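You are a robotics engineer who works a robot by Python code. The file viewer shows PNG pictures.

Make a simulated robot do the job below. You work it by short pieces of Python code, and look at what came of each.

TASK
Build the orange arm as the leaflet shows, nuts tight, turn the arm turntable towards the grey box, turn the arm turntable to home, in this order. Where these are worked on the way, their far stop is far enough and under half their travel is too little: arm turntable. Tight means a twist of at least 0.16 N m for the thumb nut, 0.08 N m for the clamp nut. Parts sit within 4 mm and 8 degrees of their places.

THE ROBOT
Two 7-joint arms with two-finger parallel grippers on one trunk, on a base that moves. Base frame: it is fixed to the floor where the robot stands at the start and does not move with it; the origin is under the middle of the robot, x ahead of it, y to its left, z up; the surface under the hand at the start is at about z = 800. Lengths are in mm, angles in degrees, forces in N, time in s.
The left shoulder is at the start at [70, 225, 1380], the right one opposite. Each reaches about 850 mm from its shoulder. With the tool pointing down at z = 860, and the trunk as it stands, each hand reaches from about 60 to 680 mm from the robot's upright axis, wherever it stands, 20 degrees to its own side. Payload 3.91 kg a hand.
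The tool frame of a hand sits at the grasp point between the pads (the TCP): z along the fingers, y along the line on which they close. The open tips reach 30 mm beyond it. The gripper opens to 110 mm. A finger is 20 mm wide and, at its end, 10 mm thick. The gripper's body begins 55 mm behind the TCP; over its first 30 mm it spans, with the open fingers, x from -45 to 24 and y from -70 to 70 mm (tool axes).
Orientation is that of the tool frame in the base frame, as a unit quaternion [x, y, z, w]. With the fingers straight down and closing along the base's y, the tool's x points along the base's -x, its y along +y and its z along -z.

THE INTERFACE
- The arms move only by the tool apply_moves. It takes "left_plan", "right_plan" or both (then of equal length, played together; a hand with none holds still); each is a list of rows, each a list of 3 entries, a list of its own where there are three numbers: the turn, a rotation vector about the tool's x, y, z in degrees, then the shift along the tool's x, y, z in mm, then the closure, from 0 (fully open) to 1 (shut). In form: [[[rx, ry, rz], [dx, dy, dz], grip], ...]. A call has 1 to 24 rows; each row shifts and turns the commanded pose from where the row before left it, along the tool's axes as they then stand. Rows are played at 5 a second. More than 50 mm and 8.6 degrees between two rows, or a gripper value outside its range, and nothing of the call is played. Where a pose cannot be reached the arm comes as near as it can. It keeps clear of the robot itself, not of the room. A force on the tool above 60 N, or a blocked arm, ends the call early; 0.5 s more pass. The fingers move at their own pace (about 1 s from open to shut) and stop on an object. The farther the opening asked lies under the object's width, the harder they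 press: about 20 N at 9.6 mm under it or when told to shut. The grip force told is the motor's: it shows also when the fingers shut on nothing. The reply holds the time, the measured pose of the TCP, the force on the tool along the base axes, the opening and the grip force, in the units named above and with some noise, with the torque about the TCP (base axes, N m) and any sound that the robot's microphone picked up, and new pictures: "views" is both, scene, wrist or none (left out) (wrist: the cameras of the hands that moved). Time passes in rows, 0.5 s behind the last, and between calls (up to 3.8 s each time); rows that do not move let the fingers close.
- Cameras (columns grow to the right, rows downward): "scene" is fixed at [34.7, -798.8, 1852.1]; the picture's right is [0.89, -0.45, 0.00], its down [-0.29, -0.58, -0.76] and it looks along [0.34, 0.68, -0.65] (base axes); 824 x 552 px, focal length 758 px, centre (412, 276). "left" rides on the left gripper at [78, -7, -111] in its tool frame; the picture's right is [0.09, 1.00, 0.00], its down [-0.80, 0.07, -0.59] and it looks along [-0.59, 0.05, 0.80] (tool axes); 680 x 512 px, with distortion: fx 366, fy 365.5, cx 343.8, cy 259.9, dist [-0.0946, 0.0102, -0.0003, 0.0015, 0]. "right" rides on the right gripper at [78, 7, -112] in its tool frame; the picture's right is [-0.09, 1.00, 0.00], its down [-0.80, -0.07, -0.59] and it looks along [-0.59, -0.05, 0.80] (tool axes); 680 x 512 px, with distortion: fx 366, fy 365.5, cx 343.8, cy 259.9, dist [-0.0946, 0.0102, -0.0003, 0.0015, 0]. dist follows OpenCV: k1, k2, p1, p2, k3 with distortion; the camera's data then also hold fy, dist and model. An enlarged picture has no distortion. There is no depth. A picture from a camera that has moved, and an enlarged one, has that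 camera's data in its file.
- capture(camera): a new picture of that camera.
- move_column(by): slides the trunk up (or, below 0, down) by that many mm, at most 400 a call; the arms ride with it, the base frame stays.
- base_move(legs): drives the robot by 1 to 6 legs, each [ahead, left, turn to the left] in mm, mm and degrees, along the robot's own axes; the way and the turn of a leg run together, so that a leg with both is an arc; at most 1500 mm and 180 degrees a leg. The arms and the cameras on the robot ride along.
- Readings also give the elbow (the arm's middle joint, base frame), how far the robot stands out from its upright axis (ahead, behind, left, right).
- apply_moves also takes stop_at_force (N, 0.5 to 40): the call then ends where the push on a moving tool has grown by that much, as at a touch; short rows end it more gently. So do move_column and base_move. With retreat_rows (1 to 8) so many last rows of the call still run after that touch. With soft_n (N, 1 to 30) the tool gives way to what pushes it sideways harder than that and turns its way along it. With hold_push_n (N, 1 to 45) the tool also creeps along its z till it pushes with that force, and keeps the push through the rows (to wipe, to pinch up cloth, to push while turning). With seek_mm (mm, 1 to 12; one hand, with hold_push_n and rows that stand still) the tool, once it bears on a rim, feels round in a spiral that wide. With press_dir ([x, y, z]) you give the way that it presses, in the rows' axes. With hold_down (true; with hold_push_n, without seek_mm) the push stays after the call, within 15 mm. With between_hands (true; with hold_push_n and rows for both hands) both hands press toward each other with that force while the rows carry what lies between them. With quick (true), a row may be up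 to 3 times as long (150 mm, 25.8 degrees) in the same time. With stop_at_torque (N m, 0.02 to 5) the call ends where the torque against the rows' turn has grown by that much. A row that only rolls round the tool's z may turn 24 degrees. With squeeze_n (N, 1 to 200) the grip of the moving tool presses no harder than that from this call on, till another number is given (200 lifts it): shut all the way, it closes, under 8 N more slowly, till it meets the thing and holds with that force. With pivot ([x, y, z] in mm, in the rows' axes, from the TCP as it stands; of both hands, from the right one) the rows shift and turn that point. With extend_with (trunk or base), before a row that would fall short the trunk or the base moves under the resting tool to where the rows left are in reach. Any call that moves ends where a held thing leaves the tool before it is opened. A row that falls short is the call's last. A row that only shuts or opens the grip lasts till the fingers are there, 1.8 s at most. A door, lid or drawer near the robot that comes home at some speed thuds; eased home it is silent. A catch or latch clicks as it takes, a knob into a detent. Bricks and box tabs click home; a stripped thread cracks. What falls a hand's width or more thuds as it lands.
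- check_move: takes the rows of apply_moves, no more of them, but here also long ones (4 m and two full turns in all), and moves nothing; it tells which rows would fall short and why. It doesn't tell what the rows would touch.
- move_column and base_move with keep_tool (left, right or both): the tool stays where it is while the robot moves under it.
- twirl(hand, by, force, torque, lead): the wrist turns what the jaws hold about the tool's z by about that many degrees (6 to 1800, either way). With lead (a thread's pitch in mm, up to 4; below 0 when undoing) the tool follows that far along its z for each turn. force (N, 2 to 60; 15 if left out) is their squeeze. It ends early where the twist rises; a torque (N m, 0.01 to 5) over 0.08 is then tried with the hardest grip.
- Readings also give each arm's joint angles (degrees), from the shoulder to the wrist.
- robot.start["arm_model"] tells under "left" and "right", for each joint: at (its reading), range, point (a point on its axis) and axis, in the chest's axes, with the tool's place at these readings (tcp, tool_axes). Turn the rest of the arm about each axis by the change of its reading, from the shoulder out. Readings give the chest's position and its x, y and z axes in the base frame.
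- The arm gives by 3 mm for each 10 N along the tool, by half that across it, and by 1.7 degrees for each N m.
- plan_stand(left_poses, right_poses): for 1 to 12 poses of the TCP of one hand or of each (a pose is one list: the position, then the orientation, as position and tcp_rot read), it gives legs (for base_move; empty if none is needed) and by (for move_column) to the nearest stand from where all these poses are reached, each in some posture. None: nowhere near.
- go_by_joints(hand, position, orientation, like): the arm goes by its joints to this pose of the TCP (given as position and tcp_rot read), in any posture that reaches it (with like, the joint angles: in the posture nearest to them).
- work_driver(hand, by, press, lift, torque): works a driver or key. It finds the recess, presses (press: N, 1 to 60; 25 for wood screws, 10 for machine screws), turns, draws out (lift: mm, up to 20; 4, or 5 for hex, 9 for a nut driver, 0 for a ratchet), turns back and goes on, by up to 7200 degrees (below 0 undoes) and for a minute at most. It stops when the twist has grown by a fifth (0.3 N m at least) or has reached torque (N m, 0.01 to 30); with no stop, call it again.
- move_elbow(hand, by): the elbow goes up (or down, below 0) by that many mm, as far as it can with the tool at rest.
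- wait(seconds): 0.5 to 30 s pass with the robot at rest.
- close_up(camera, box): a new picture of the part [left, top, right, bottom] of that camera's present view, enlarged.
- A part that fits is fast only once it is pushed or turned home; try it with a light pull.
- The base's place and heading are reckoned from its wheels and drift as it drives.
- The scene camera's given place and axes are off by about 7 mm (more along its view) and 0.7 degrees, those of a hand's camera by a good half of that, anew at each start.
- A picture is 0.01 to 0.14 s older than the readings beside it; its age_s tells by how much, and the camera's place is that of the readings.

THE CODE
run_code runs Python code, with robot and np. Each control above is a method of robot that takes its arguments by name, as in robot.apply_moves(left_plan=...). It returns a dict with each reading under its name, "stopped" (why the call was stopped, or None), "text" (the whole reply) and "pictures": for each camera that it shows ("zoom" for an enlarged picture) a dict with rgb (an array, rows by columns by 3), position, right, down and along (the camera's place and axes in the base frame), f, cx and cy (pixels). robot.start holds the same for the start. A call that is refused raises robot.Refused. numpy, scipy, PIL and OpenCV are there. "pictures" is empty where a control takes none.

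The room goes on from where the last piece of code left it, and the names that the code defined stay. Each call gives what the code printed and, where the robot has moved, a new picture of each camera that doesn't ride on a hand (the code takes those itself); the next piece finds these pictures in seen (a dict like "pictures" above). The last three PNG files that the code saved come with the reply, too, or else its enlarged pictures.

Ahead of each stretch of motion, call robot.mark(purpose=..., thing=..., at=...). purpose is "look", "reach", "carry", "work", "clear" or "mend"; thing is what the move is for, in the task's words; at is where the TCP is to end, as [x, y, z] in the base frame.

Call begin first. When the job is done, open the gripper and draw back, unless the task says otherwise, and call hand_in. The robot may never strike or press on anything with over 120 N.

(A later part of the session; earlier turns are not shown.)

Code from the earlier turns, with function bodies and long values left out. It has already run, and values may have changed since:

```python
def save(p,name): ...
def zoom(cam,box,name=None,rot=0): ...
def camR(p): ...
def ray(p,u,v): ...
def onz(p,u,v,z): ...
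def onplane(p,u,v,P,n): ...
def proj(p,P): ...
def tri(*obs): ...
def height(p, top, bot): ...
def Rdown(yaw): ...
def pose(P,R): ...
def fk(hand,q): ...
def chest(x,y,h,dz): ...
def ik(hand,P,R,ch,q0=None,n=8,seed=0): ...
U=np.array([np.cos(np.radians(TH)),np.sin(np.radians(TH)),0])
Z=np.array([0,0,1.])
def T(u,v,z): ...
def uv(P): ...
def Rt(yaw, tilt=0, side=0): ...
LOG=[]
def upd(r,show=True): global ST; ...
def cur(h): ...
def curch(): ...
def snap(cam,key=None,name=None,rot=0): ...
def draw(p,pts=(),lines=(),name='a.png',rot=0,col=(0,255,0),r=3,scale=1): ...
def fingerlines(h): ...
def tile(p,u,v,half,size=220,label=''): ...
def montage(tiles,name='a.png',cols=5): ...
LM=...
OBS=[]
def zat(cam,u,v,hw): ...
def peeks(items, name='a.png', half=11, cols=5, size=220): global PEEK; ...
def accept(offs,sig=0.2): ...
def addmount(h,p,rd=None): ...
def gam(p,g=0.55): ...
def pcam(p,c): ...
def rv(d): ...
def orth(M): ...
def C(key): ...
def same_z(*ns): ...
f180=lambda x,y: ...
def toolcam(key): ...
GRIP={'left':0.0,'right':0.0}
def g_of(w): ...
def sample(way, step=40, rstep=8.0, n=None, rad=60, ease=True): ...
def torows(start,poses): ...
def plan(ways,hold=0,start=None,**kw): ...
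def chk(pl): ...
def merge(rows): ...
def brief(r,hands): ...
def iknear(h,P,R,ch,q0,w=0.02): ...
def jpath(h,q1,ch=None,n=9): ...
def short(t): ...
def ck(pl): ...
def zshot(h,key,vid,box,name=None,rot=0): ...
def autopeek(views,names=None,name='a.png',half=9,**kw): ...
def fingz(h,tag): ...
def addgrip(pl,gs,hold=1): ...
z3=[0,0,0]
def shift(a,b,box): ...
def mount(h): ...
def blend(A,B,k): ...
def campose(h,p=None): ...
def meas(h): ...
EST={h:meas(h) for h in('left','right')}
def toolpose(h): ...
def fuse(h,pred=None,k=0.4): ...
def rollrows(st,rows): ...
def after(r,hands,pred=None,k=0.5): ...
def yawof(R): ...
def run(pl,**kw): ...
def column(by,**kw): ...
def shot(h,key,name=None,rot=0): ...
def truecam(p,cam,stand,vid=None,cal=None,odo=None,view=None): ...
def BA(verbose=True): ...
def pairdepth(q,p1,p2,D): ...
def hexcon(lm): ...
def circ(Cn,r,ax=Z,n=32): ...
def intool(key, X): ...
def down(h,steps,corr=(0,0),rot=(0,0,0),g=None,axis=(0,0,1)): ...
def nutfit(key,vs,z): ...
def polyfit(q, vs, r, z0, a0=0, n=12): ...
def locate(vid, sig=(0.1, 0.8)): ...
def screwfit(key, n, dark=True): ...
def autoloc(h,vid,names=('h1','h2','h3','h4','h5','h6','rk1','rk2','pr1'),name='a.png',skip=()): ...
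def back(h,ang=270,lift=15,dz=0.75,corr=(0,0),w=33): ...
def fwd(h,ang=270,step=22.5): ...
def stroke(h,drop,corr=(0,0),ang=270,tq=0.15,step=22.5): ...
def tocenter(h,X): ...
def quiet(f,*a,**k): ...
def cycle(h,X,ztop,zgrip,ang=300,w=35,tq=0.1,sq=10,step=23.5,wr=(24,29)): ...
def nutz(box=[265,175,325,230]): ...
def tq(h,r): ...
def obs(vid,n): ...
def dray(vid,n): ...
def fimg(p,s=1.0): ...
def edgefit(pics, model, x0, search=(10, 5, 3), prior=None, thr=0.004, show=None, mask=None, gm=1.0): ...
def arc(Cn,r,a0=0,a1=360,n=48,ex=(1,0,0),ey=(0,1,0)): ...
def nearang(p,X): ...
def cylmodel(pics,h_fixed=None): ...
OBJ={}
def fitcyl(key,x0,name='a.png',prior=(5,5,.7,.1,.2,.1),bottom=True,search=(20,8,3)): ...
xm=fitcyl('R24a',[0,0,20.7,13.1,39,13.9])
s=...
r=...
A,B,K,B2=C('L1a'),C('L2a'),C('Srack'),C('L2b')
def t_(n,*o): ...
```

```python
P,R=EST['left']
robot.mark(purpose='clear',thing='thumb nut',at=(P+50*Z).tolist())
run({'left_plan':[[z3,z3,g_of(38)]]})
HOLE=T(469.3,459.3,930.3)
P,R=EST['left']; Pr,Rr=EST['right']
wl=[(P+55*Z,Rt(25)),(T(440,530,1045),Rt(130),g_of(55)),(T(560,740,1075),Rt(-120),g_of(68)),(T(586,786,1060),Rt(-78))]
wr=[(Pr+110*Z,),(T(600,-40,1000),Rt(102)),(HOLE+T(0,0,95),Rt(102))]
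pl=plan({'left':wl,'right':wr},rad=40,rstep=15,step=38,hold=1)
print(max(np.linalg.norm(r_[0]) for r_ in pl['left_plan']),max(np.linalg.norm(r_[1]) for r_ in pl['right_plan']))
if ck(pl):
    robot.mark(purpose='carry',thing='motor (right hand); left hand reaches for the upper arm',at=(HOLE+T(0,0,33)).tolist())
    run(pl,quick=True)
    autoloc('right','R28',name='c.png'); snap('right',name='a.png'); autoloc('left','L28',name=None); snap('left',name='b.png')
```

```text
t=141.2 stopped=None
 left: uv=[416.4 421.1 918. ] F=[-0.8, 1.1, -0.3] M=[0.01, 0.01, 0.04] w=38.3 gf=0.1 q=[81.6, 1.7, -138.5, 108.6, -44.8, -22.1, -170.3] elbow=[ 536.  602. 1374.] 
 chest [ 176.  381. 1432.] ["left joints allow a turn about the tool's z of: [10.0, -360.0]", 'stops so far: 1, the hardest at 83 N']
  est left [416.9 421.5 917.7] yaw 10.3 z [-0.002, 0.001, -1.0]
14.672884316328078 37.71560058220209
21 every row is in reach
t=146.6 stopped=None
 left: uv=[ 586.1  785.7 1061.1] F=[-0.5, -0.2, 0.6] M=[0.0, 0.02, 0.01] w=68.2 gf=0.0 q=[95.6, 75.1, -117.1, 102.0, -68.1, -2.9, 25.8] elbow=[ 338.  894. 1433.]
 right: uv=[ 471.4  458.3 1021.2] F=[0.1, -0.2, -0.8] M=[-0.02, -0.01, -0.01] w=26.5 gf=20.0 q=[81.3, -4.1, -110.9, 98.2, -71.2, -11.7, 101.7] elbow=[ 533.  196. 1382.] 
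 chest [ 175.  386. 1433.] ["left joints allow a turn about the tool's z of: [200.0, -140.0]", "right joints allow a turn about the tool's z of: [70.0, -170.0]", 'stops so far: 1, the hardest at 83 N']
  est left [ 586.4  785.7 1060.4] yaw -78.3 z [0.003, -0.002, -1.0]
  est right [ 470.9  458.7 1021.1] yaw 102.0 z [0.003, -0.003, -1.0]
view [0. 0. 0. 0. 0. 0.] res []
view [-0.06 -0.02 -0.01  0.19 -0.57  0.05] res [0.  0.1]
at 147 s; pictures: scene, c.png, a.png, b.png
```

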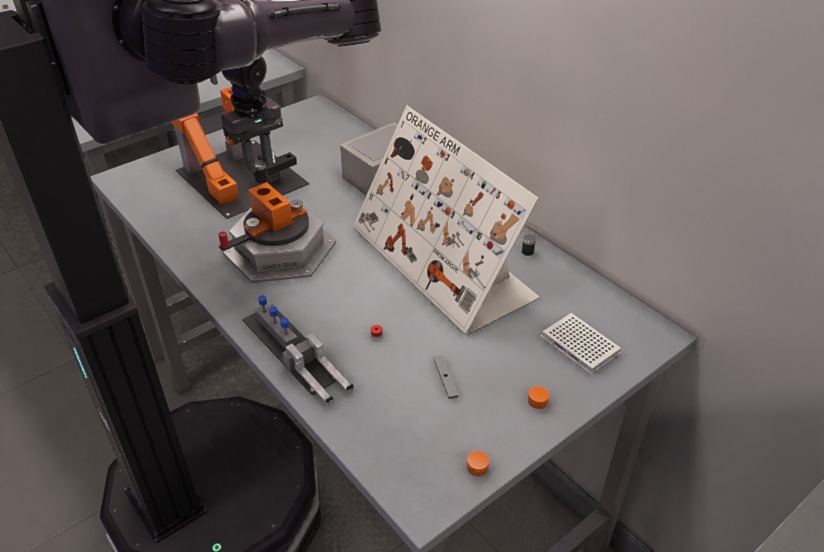

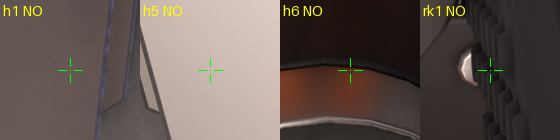

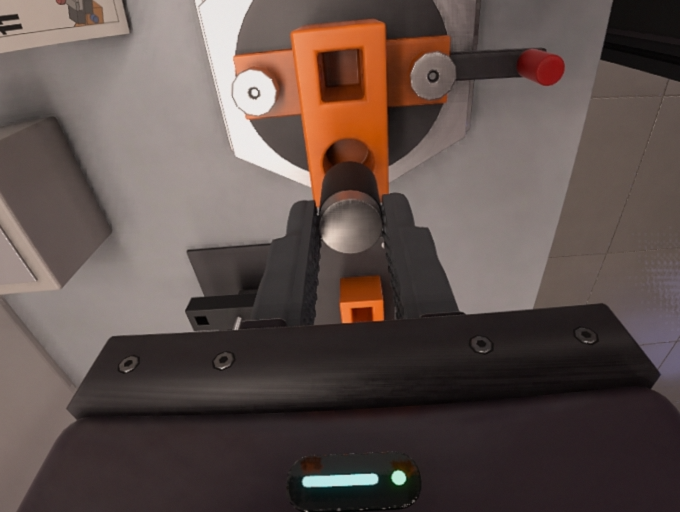

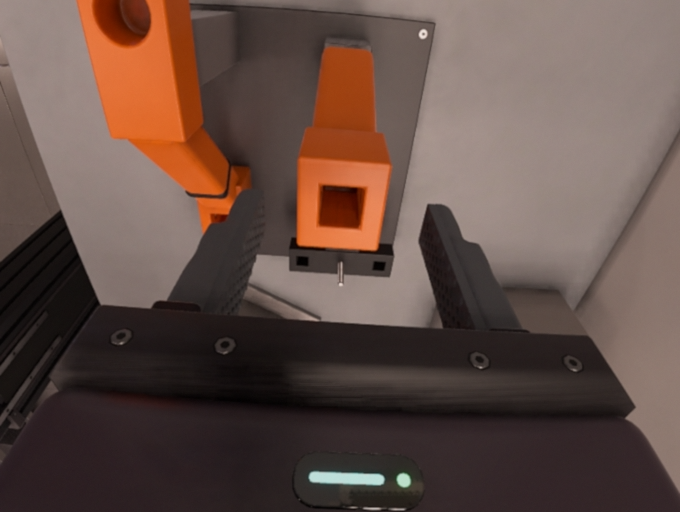

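```python
zshot('right','R28a','R28',[265,120,435,265]); zshot('right','R28b','R28',[220,10,470,150],'b.png')
x=fitcyl('R28a',xm,name='a.png',search=(6,3))
zshot('left','L28a','L28',[220,25,470,290],'c.png');
```

```text
cyl [-0.18 -0.26 20.36 13.12 39.   13.91] 0.4 76
at 147 s; pictures: b.png, a.png, c.png
```

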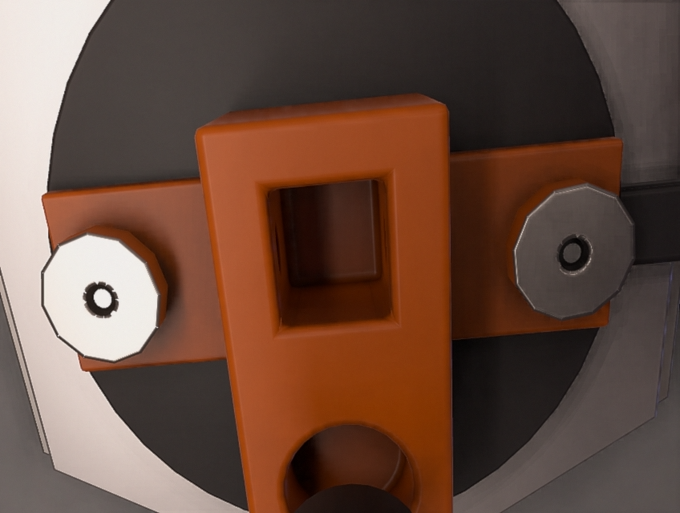

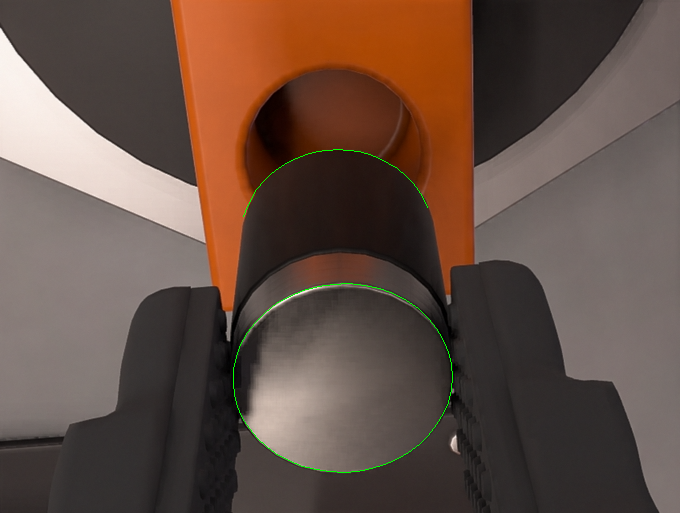

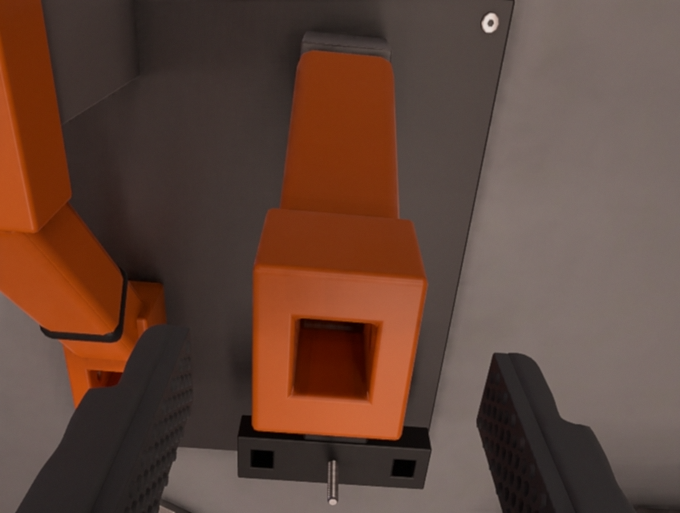

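```python
OBS+= [('R28b','st2',101.5,298,0.8),('R28b','st1',572.5,252,0.8)]; locate('R28')
c=C('R28b'); 
for zt in(929.5,930.5): print(zt,[uv(onz(c,*p,zt)).round(1)[:2].tolist() for p in [(195,134),(449,108),(257,182),(395,171),(401,324),(275,336),(247,512),(453,512)]])
ZB=930.0
pics=[C('R28a')]; X=onz(pics[0],336,160,ZB); a=nearang(pics[0],X)
x,e,nn=edgefit(pics,lambda x:[arc([x[0],x[1],ZB],x[2],a-105,a+105)],[X[0],X[1],15.3],search=(8,4,3),show='a.png'); HOLE=np.array([x[0],x[1],ZB]); print('round',uv(HOLE),x[2],e,intool('R28',HOLE))
SQ=np.mean([onz(c,*p,ZB) for p in [(257,182),(395,171),(401,324),(275,336)]],0); print('square',uv(SQ), 'dist',np.linalg.norm(SQ-HOLE))
L=C('L28a')
for n,p,o in [('-u+v',(254,267),[(A,*f180(297,103)),(B,261,396)]),('+u+v',(427,280),[(B,339,268),(K,305,22)]),('+u-v',(402,440),[(B,506,331),(K,345,52)]),('-u-v',(252,430),[(A,*f180(443,123)),(B,423,448)]),('hb-u',(268,208),[(B,249,318),(A,*f180(262,154))]),('hb+u',(412,220),[(B,317,194),(A,*f180(256,55))])]:
    t_(n,(L,*p),*o)
print([uv(onz(L,*p,1000)).round(1).tolist() for p in [(291,315),(383,321),(372,402),(287,396)]])
print('lower end',uv(onz(L,301,52,846)),uv(onz(L,390,58,846)))
```

```text
view [ 0.01  0.08  0.01 -1.15  0.25 -0.17] res [0.3 0.  0.  0. ]
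929.5 [[492.4, 389.8], [446.5, 390.0], [482.2, 398.2], [456.6, 398.8], [456.8, 425.3], [482.4, 425.3], [493.5, 462.0], [447.0, 466.2]]
930.5 [[492.2, 389.7], [446.6, 389.9], [482.2, 398.1], [456.7, 398.7], [456.9, 425.1], [482.3, 425.1], [493.4, 461.6], [447.1, 465.8]]
round [469.47 459.34 930.  ] 15.171365677546488 0.79 [-0.41  0.29 90.93]
square [469.5  411.83 930.  ] dist 47.51098803981423
-u+v [ 563.6  800.1 1003. ] [0.8, 0.1, 0.8]
+u+v [ 608.4  798.7 1000.5] [0.2, 1.3, 1.1]
+u-v [ 608.6  747.6 1000.4] [0.9, 0.9, 0.3]
-u-v [562.9 746.4 998.5] [0.9, 0.9, 0.1]
hb-u [562.6 801.6 958.6] [0.7, 0.4, 0.9]
hb+u [608.4 801.4 959.3] [0.5, 0.3, 0.3]
[[573.3, 785.5, 1000.0], [598.5, 785.8, 1000.0], [598.5, 759.5, 1000.0], [573.2, 759.5, 1000.0]]
lower end [566.78 831.7  846.  ] [603.89 832.68 846.  ]
at 147 s; pictures: a.png
```

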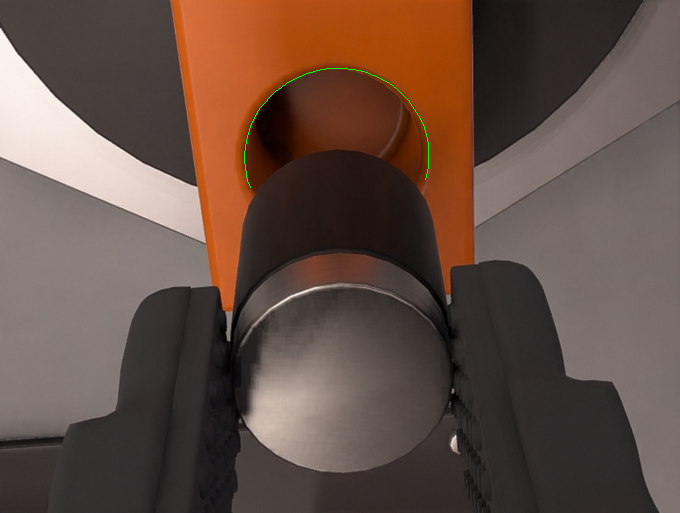

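```python
robot.mark(purpose='carry',thing='motor (right hand); left hand reaches for the upper arm',at=(HOLE+T(0,0,33)).tolist())
cl=tocenter('left',T(585.9,786,992))
pl={**down('left',[14,20,20,10,4.4],corr=cl,rot=(0,0,-0.3),g=g_of(62)),**down('right',[7,8,6,3,2],corr=(-0.2,0.45))}
run(pl)
shot('right','R29'); zshot('right','R29a','R29',[265,120,435,265]); zshot('right','R29b','R29',[200,30,490,200],'b.png')
q=toolcam('R29a'); a=0
x,e,nn=edgefit([q],lambda x:[arc([x[0],x[1],65],x[2],-50,50),arc([x[0],x[1],65],x[2],-50,50)][:1],[0,0,15.2],prior=[2,2,.05],search=(8,4,3),show='a.png'); print(x,e, intool('R29',HOLE))
shot('left','L29','c.png');
```

```text
t=147.9 stopped=None
 left: uv=[586.3 787.1 991.1] F=[0.3, -0.6, -0.6] M=[-0.05, 0.0, 0.0] w=62.2 gf=0.0 q=[85.7, 69.7, -119.2, 95.1, -56.8, -4.3, 24.9] elbow=[ 366.  883. 1414.]
 right: uv=[468.2 461.  996.7] F=[-0.6, 0.4, -1.1] M=[-0.01, -0.01, 0.01] w=26.5 gf=20.2 q=[78.7, -4.8, -113.4, 95.4, -68.8, -13.6, 99.8] elbow=[ 531.  199. 1368.] 
 chest [ 175.  386. 1433.] ["left joints allow a turn about the tool's z of: [200.0, -150.0]", "right joints allow a turn about the tool's z of: [80.0, -150.0]", 'stops so far: 1, the hardest at 83 N']
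  est left [585.9 786.2 991.4] yaw -78.0 z [0.002, -0.002, -1.0]
  est right [469.8 459.3 995.6] yaw 102.0 z [0.003, -0.003, -1.0]
[ 0.06 -1.35 15.2 ] 0.7 [-0.27  0.46 65.61]
at 148 s; pictures: scene, b.png, a.png, c.png
```

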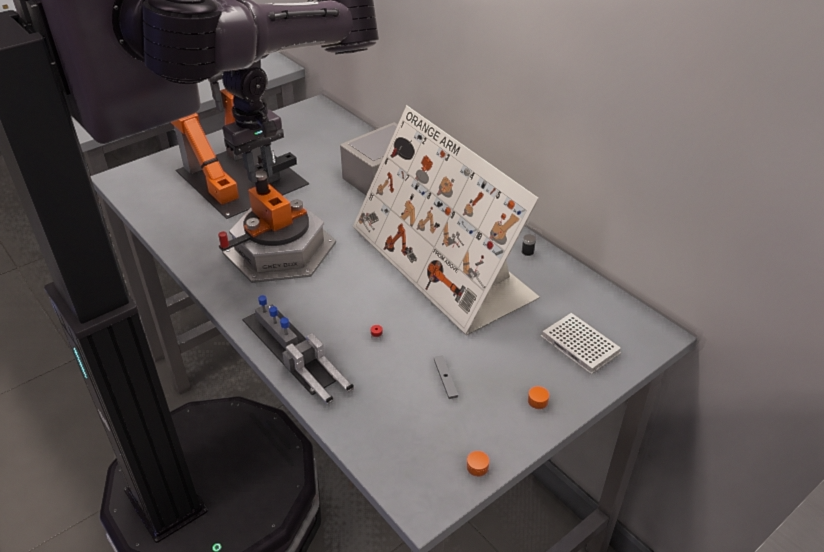

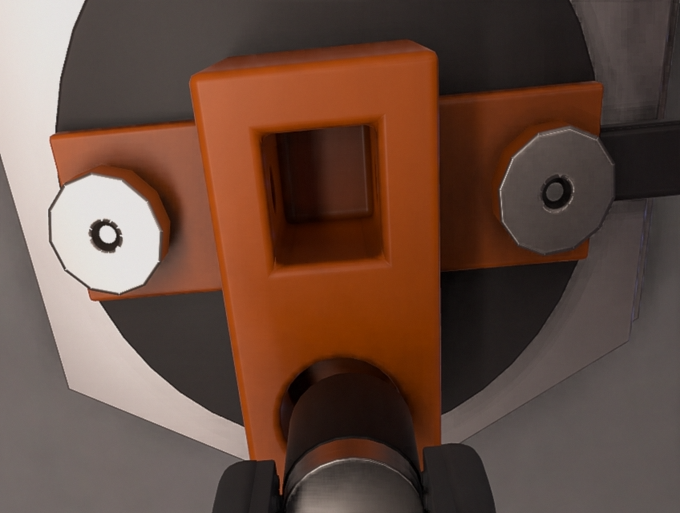

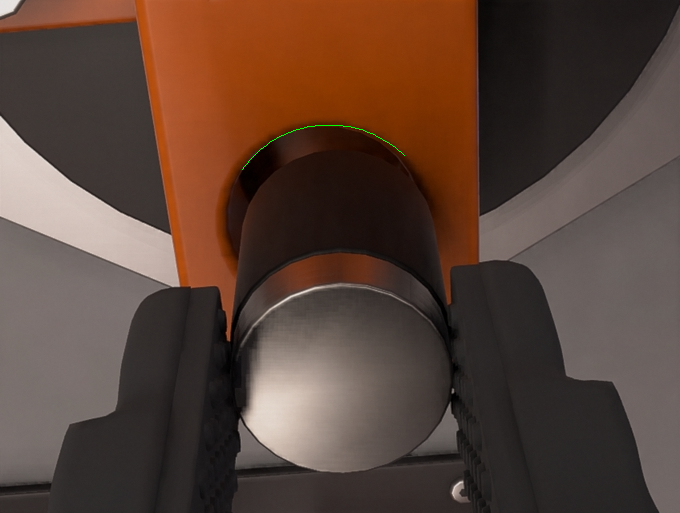

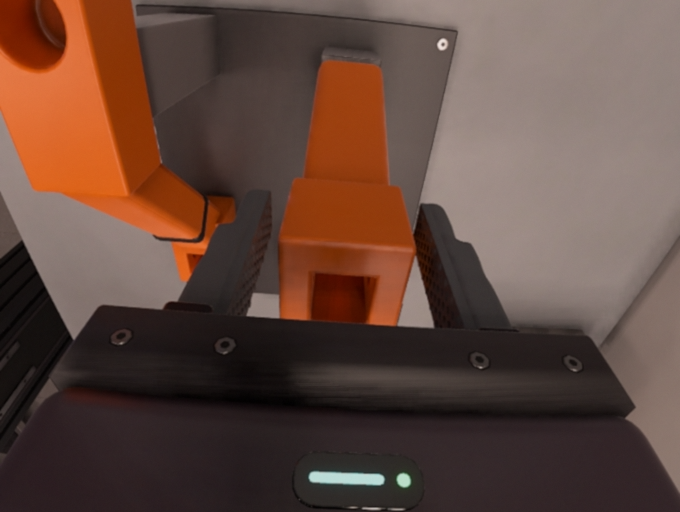

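```python
OBS+= [('R29b','st2',107,234,0.8),('R29b','st1',556,191.5,0.8)]; locate('R29'); h_=intool('R29',HOLE); print(h_)
corr=(h_[0]+0.18,h_[1]+0.2); print(corr)
r=run(down('right',[0.5,1.5,1.5,1.5,1.5,1.5,3,4,4,4,4,2,1.5,1.5,1.5,1],corr=corr),stop_at_force=7)
shot('right','R30'); zshot('right','R30a','R30',[265,140,435,285],'a.png'); zoom('scene',[230,160,310,230],'b.png');
```

```text
view [-0.02  0.08  0.05 -1.39 -0.44  0.26] res [ 0.1  0.3  0.4 -0.3]
[-0.43 -1.31 65.86]
(np.float64(-0.24912608521338314), np.float64(-1.1057893957035805))
t=151.8 stopped=stopped in row 16 (right hand): the force on the tool changed by as much as was asked; the commanded pose now lies on the row's line, as far along as the tool got
 right: uv=[471.3 459.5 966. ] F=[0.2, 0.3, -0.2] M=[-0.01, -0.02, 0.0] w=26.5 gf=20.1 q=[75.4, -5.7, -116.2, 90.9, -65.6, -15.2, 96.4] elbow=[ 525.  205. 1350.] 
 chest [ 175.  386. 1433.] ["right joints allow a turn about the tool's z of: [90.0, -130.0]", 'stops so far: 1, the hardest at 83 N', "stopped in row 16 (right hand): the force on the tool changed by as much as was asked; the commanded pose now lies on the row's line, as far along as the tool got"]
  est right [471.  459.1 965.8] yaw 102.0 z [0.003, -0.003, -1.0]
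at 152 s; pictures: scene, a.png, b.png
```

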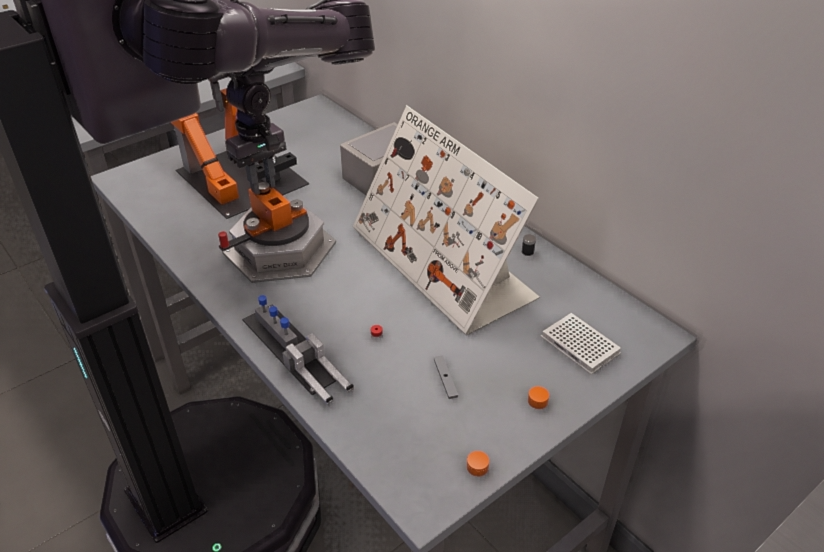

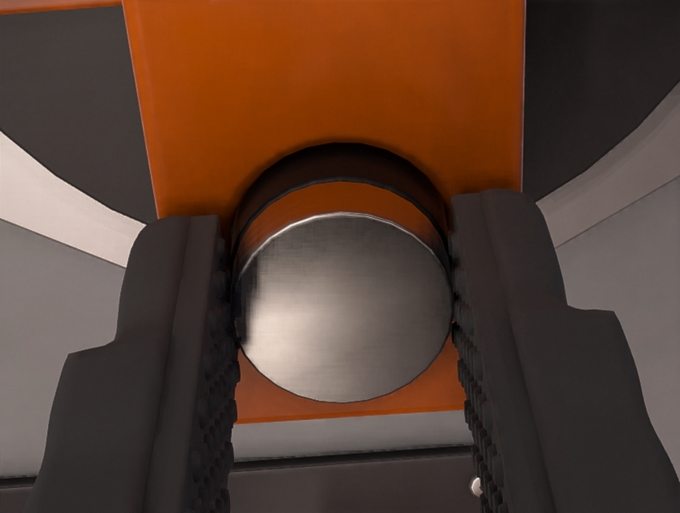

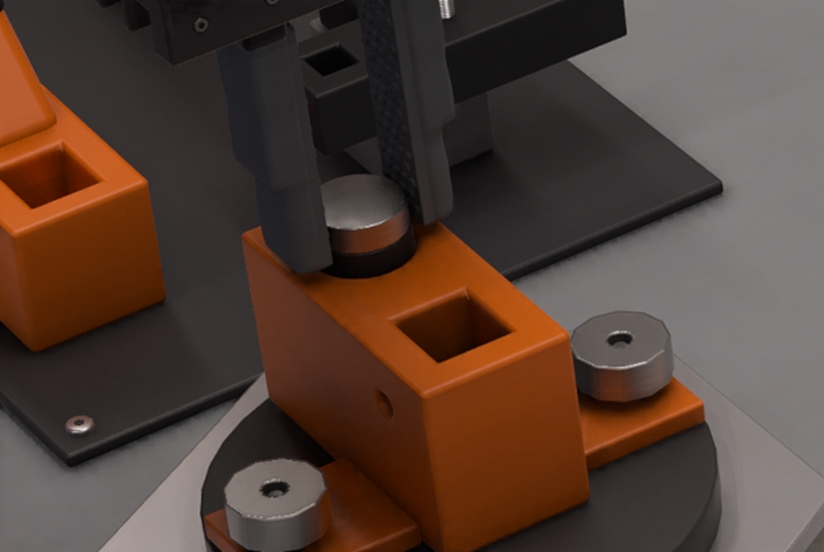

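```python
robot.mark(purpose='work',thing='motor',at=(HOLE+T(0,0,33)).tolist())
r=run({'right_plan':[[z3,z3,1.0]]*5},hold_push_n=15)
shot('right','R31'); zshot('right','R31a','R31',[265,140,435,285],'a.png'); zoom('scene',[230,160,310,230],'b.png');
```

```text
t=153.1 stopped=None
 right: uv=[471.  459.6 965.7] F=[-0.3, -3.2, 13.9] M=[-0.02, 0.03, 0.01] w=26.5 gf=20.2 q=[75.3, -5.8, -116.1, 90.4, -65.7, -15.0, 96.1] elbow=[ 525.  201. 1349.] 
 chest [ 174.  384. 1433.] ["right joints allow a turn about the tool's z of: [90.0, -120.0]", 'stops so far: 1, the hardest at 83 N']
  est right [470.7 459.2 965.4] yaw 102.0 z [0.003, -0.005, -1.0]
at 153 s; pictures: scene, a.png, b.png
```

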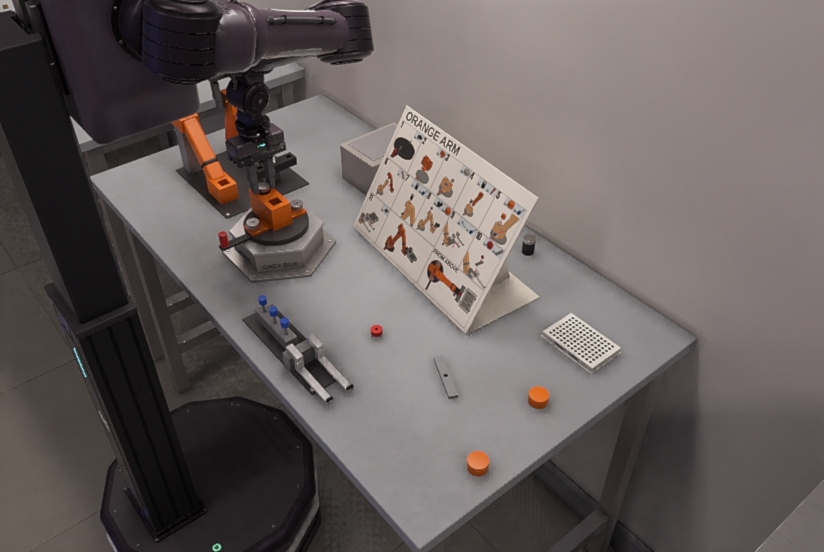

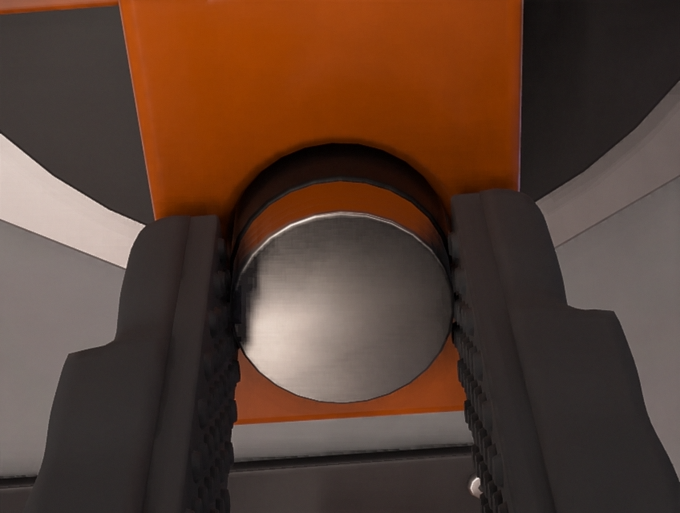

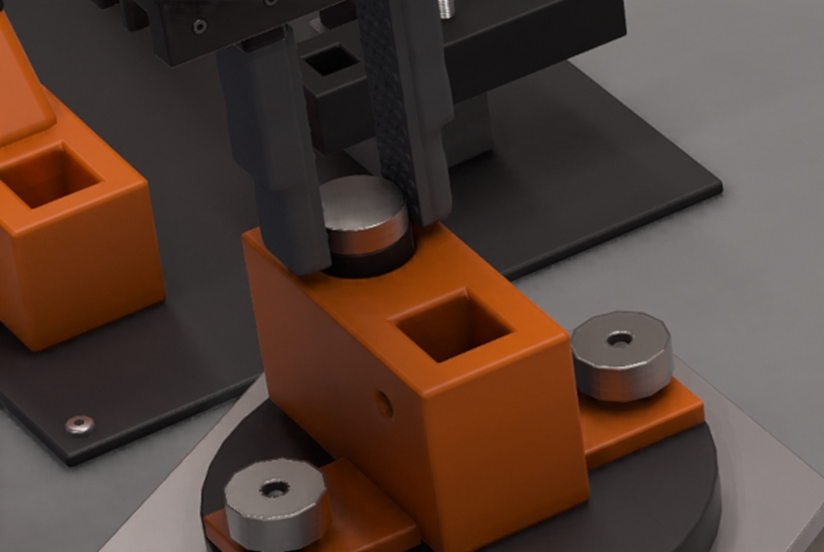

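```python
r=run({'right_plan':[[z3,[0,0,-2],1.0],[z3,z3,1.0],[z3,z3,1.0],[z3,z3,1.0]]}); print(r.get('right_mean force'))
zoom('scene',[230,160,310,230],'b.png');
```

```text
t=154.0 stopped=None
 right: uv=[471.2 459.7 965.8] F=[-1.1, -2.0, 6.7] M=[-0.03, -0.03, 0.0] w=26.5 gf=20.1 q=[75.3, -5.7, -116.1, 90.5, -65.7, -15.1, 96.2] elbow=[ 527.  203. 1347.] 
 chest [ 174.  386. 1433.] ["right joints allow a turn about the tool's z of: [90.0, -130.0]", 'stops so far: 1, the hardest at 83 N']
  est right [470.8 459.2 966.8] yaw 102.0 z [0.003, -0.004, -1.0]
[-0.75, -2.75, 7.13]
at 154 s; pictures: scene, b.png
```

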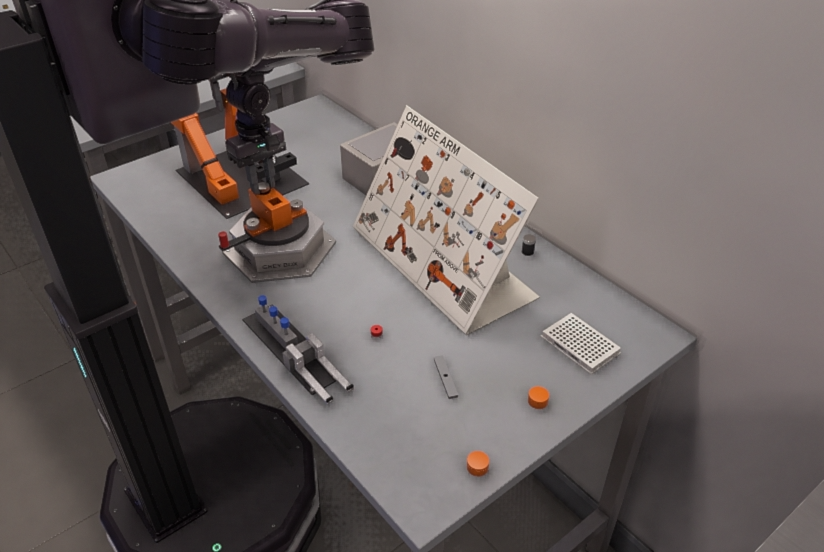

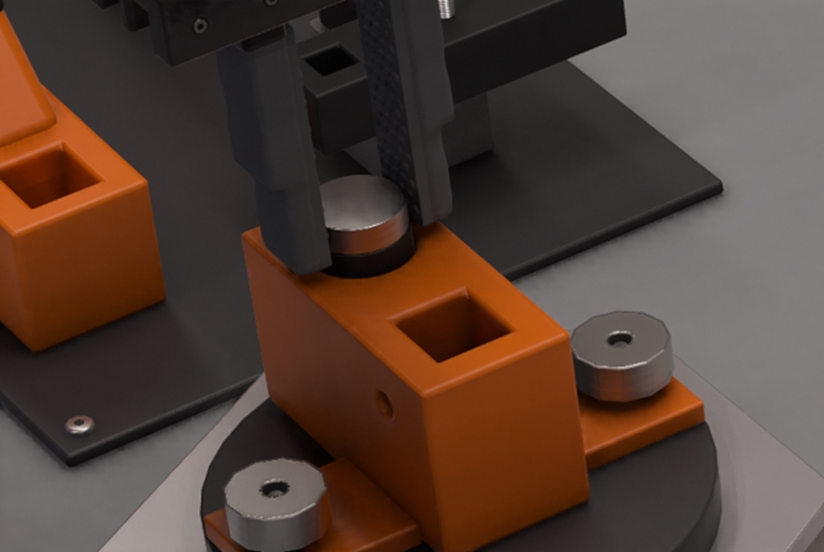

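```python
r=run({'right_plan':[[z3,[0,0,-3.7],1.0],[z3,z3,1.0],[z3,z3,1.0],[z3,z3,1.0]]}); print(r.get('right_mean force'))
zoom('scene',[230,160,310,230],'b.png');
```

```text
t=154.9 stopped=None
 right: uv=[471.  458.4 967.5] F=[-0.3, 0.5, -0.6] M=[0.01, 0.01, 0.0] w=26.5 gf=20.2 q=[75.4, -5.5, -116.0, 91.1, -65.8, -15.3, 96.5] elbow=[ 523.  201. 1350.] 
 chest [ 175.  386. 1433.] ["right joints allow a turn about the tool's z of: [80.0, -130.0]", 'stops so far: 1, the hardest at 83 N']
  est right [470.8 458.9 969.5] yaw 102.0 z [0.003, -0.004, -1.0]
[0.22, 0.17, -0.58]
at 155 s; pictures: scene, b.png
```

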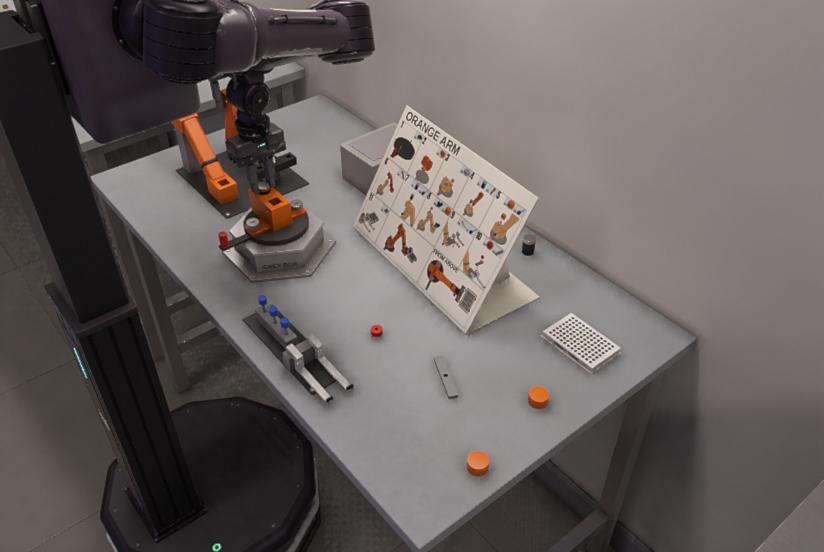

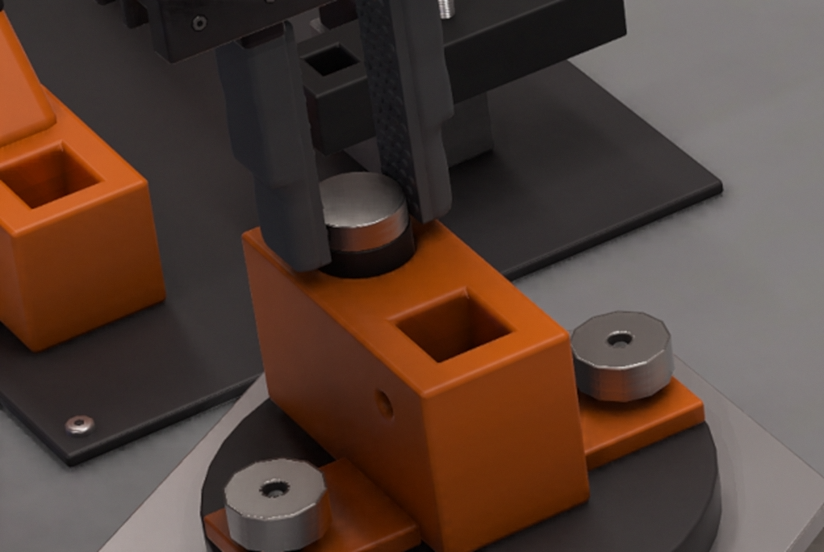

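```python
r=run({'right_plan':[[z3,[0,0,1],1.0]]+[[z3,z3,1.0]]*6},hold_push_n=28)
shot('right','R32'); zshot('right','R32a','R32',[265,140,435,285],'a.png'); zoom('scene',[230,160,310,230],'b.png');
```

```text
t=156.6 stopped=None
 right: uv=[470.3 460.2 962.1] F=[0.9, -4.3, 30.2] M=[-0.12, 0.14, -0.03] w=26.5 gf=20.0 q=[74.6, -5.8, -116.3, 89.5, -65.2, -15.3, 95.3] elbow=[ 526.  206. 1348.] 
 chest [ 173.  385. 1432.] ["right joints allow a turn about the tool's z of: [90.0, -120.0]", 'stops so far: 1, the hardest at 83 N']
  est right [470.6 460.4 961.6] yaw 101.9 z [0.001, -0.001, -1.0]
at 157 s; pictures: scene, a.png, b.png
```

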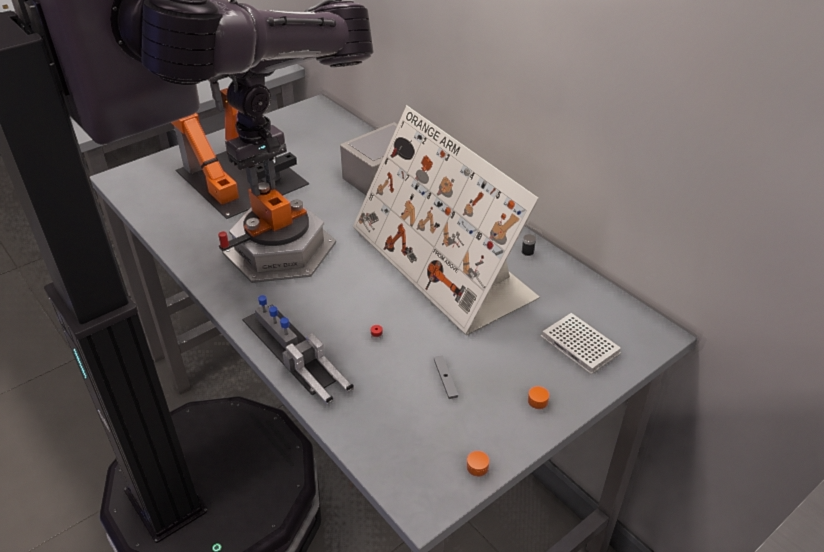

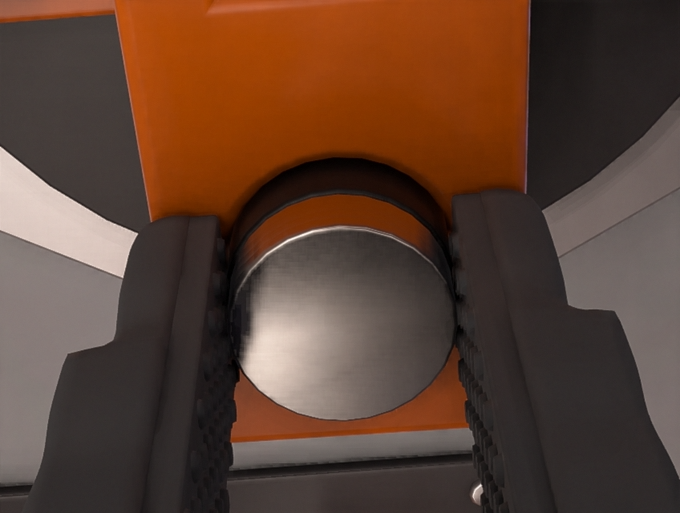

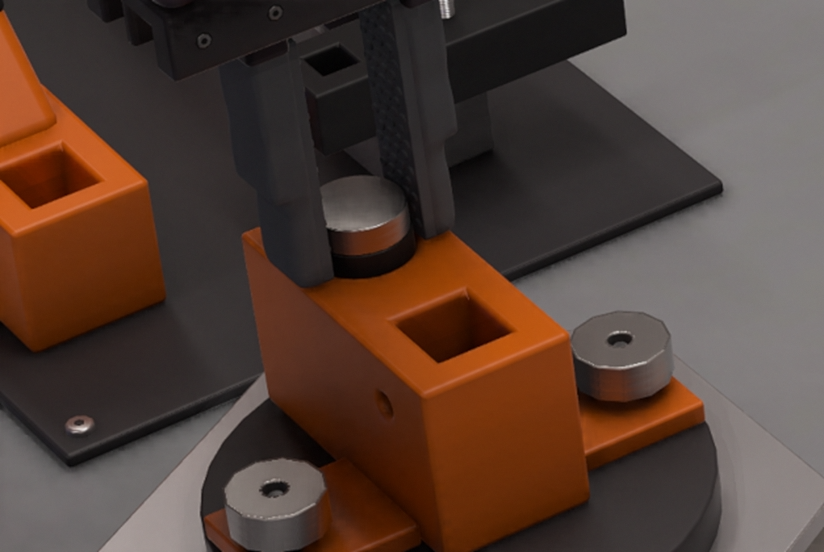

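```python
robot.mark(purpose='clear',thing='motor (right hand); left hand grips the upper arm',at=(HOLE+T(0,0,70)).tolist())
g=g_of(44)
r=run({'right_plan':[[z3,[0,0,-4.5],1.0],[z3,[0,0,-4.5],1.0],[z3,z3,1.0],[z3,z3,g]],'left_plan':[[z3,z3,GRIP['left']]]*3+[[z3,z3,1.0]]})
EST['right']=meas('right')
shot('left','L33'); zshot('left','L33a','L33',[235,35,465,330],'a.png')
CAP2=OBJ['cap2'][:3]; P,R=EST['left']; Pr,Rr=EST['right']
wl=[(P+120*Z,),(T(545,560,1150),),(T(469.5,379.5,1150),),(T(469.5,379.5,1135),)]
wr=[(Pr+45*Z,),(T(450,200,1010),Rt(125),g_of(56)),(CAP2*[1,1,0]+T(0,30,940),Rt(170)),(CAP2*[1,1,0]+Z*890,)]
pl=plan({'left':wl,'right':wr},rad=35,hold=1); ck(pl)
```

```text
t=158.7 stopped=None
 right: uv=[470.8 459.  963.3] F=[1.7, -1.1, 0.7] M=[0.04, -0.01, -0.01] w=43.8 gf=0.0 q=[74.6, -5.6, -116.2, 90.1, -65.4, -15.5, 95.6] elbow=[ 524.  204. 1348.]
 left: uv=[586.  783.9 992.8] F=[-0.5, -1.0, 2.2] M=[-0.16, 0.09, 0.02] w=46.0 gf=20.3 q=[85.7, 69.8, -119.0, 95.2, -56.8, -4.2, 24.9] elbow=[ 362.  882. 1415.] 
 chest [ 177.  386. 1433.] ["left joints allow a turn about the tool's z of: [200.0, -150.0]", "right joints allow a turn about the tool's z of: [90.0, -130.0]", 'stops so far: 1, the hardest at 83 N']
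  est right [471.1 459.2 962.6] yaw 101.9 z [0.002, -0.003, -1.0]
  est left [585.8 784.9 991.6] yaw -78.0 z [0.003, -0.004, -1.0]
23 every row is in reach
at 159 s; pictures: scene, a.png
```

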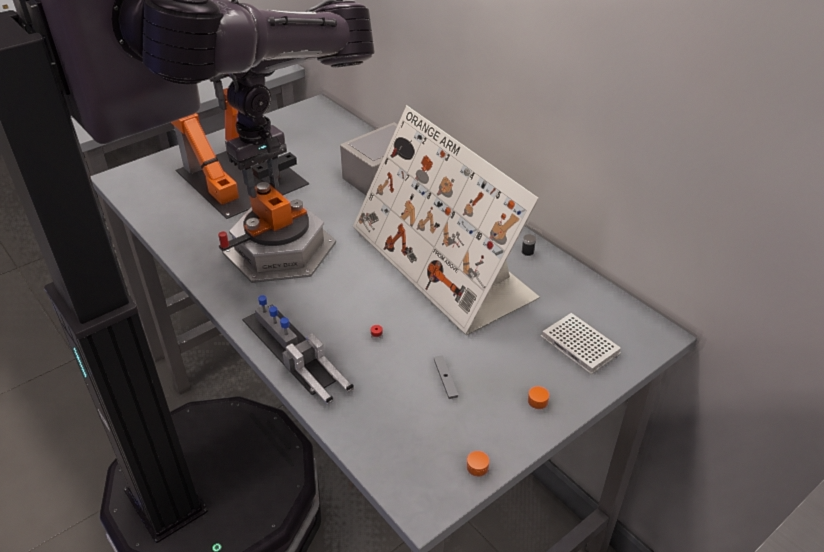

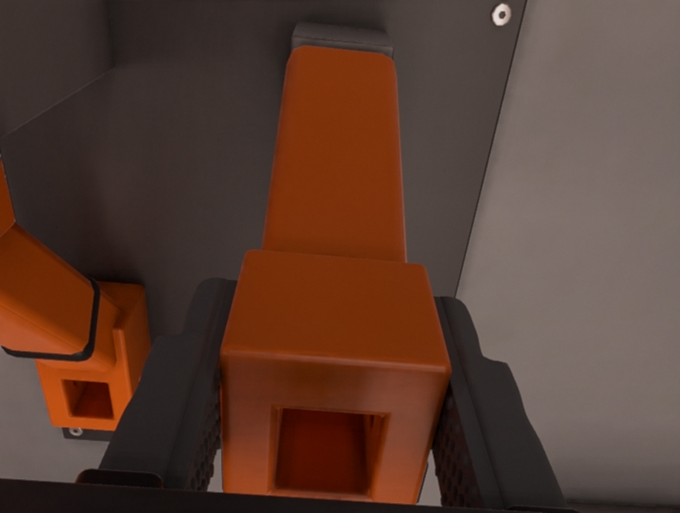

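```python
robot.mark(purpose='carry',thing='upper arm',at=T(469.5,379.5,1076).tolist())
r=run({**down('left',[-3,-5,-8,-10,-10,-8]),**down('right',[-3,-5,-8,-10,-10,-8])},stop_at_force=15)
if not r['stopped']:
    shot('left','L34'); zshot('left','L34a','L34',[235,35,465,330],'a.png')
    P,R=EST['left']; Pr,Rr=EST['right']
    wl=[(P+80*Z,),(T(545,560,1152),),(T(469.5,379.5,1152),),(T(469.5,379.5,1137),)]
    wr=[(T(450,200,1010),Rt(125),g_of(56)),(CAP2*[1,1,0]+T(0,30,940),Rt(170)),(CAP2*[1,1,0]+Z*890,)]
    pl=plan({'left':wl,'right':wr},rad=35,hold=1)
    if ck(pl):
        robot.mark(purpose='carry',thing='upper arm (left hand); right hand reaches for a cap',at=T(469.5,379.5,1076).tolist())
        run(pl); autoloc('left','L35',name=None); snap('left',name='b.png'); shot('right','R35','c.png')
```

```text
t=161.7 stopped=None
 left: uv=[ 585.2  784.8 1035.2] F=[0.4, 0.8, -1.2] M=[0.02, 0.02, 0.05] w=46.0 gf=19.9 q=[90.3, 73.6, -116.0, 100.1, -64.3, -4.5, 25.8] elbow=[ 347.  889. 1424.]
 right: uv=[ 468.2  460.3 1005.2] F=[0.8, 0.0, 0.7] M=[0.02, 0.03, 0.01] w=43.8 gf=0.0 q=[78.3, -4.2, -111.5, 95.8, -70.7, -13.8, 99.7] elbow=[ 530.  199. 1366.] 
 chest [ 177.  387. 1433.] ["left joints allow a turn about the tool's z of: [200.0, -150.0]", "right joints allow a turn about the tool's z of: [80.0, -160.0]", 'stops so far: 1, the hardest at 83 N']
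  est left [ 585.6  785.  1035.3] yaw -77.9 z [0.003, -0.002, -1.0]
  est right [ 468.8  460.  1004.6] yaw 101.9 z [-0.0, -0.004, -1.0]
22 every row is in reach
t=167.2 stopped=None
 left: uv=[ 470.3  379.3 1134.3] F=[-1.2, -0.2, -1.8] M=[-0.02, 0.01, 0.0] w=46.0 gf=20.2 q=[103.8, 11.3, -107.9, 123.1, -69.7, 3.0, 110.6] elbow=[ 534.  647. 1497.]
 right: uv=[ 417.  -275.7  886.6] F=[0.0, -0.1, 0.4] M=[0.0, -0.02, 0.03] w=55.6 gf=0.1 q=[57.6, 78.8, -123.6, 61.3, -25.6, 20.0, -71.0] elbow=[ 296. -136. 1380.] 
 chest [ 176.  380. 1432.] ["left joints allow a turn about the tool's z of: [300.0, -60.0]", "right joints allow a turn about the tool's z of: [260.0, -110.0]", 'stops so far: 1, the hardest at 83 N']
  est left [ 470.   379.8 1135.9] yaw -77.9 z [0.002, -0.003, -1.0]
  est right [ 417.7 -275.7  885.9] yaw 170.2 z [0.004, -0.0, -1.0]
view [ 0.01  0.04 -0.02 -0.35  0.07  0.02] res [-0.1 -0. ]
at 167 s; pictures: scene, a.png, b.png, c.png
```

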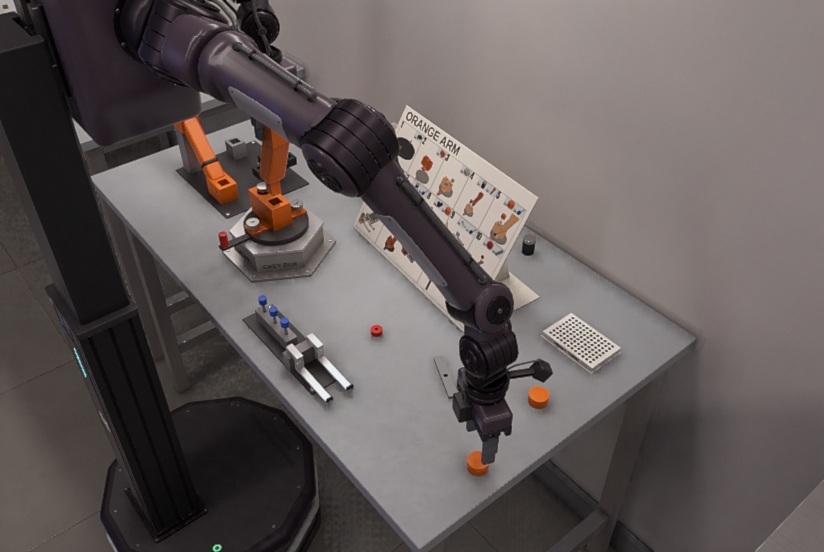

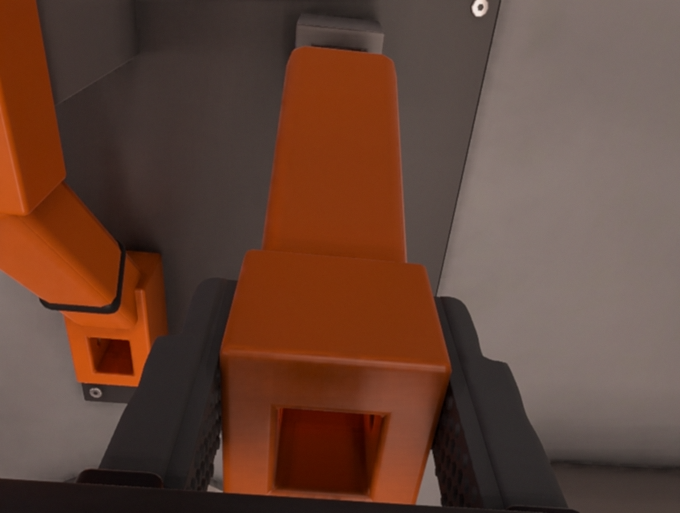

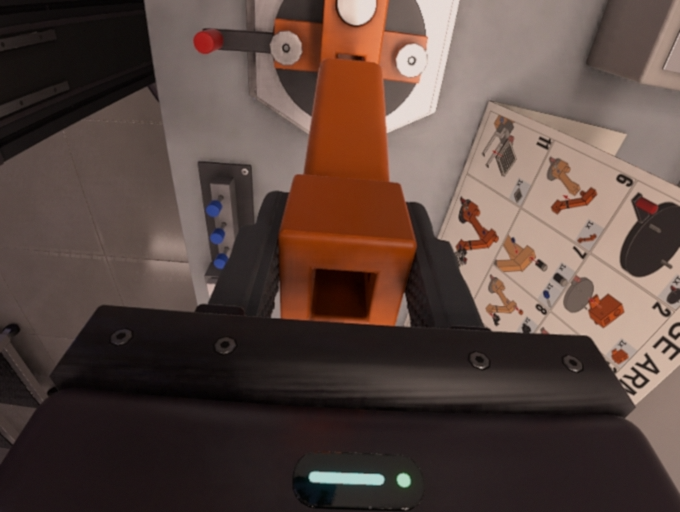

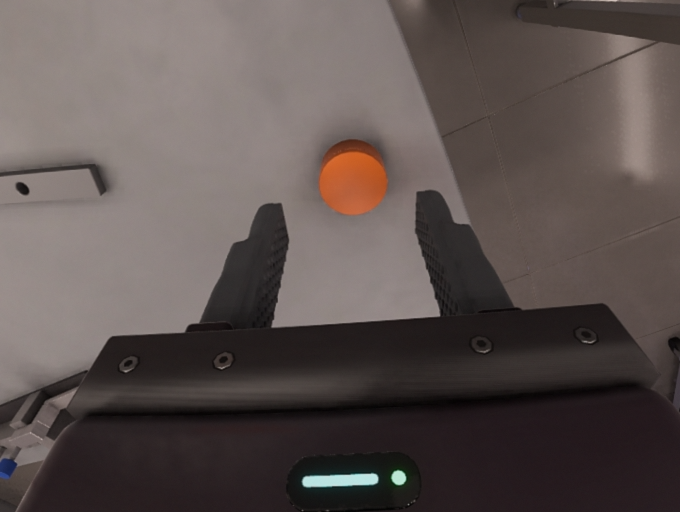

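```python
zshot('scene','Sp35','S',[240,155,310,215],'a.png'); zshot('left','L35a','L35',[260,0,440,110],'b.png'); zshot('scene','Sq35','S',[225,110,335,235],'c.png'); zshot('left','L35b','L35',[235,35,465,330])
zshot('right','R35a','R35',[295,125,415,230]);
```

```text
at 167 s; pictures: a.png, b.png, c.png
```

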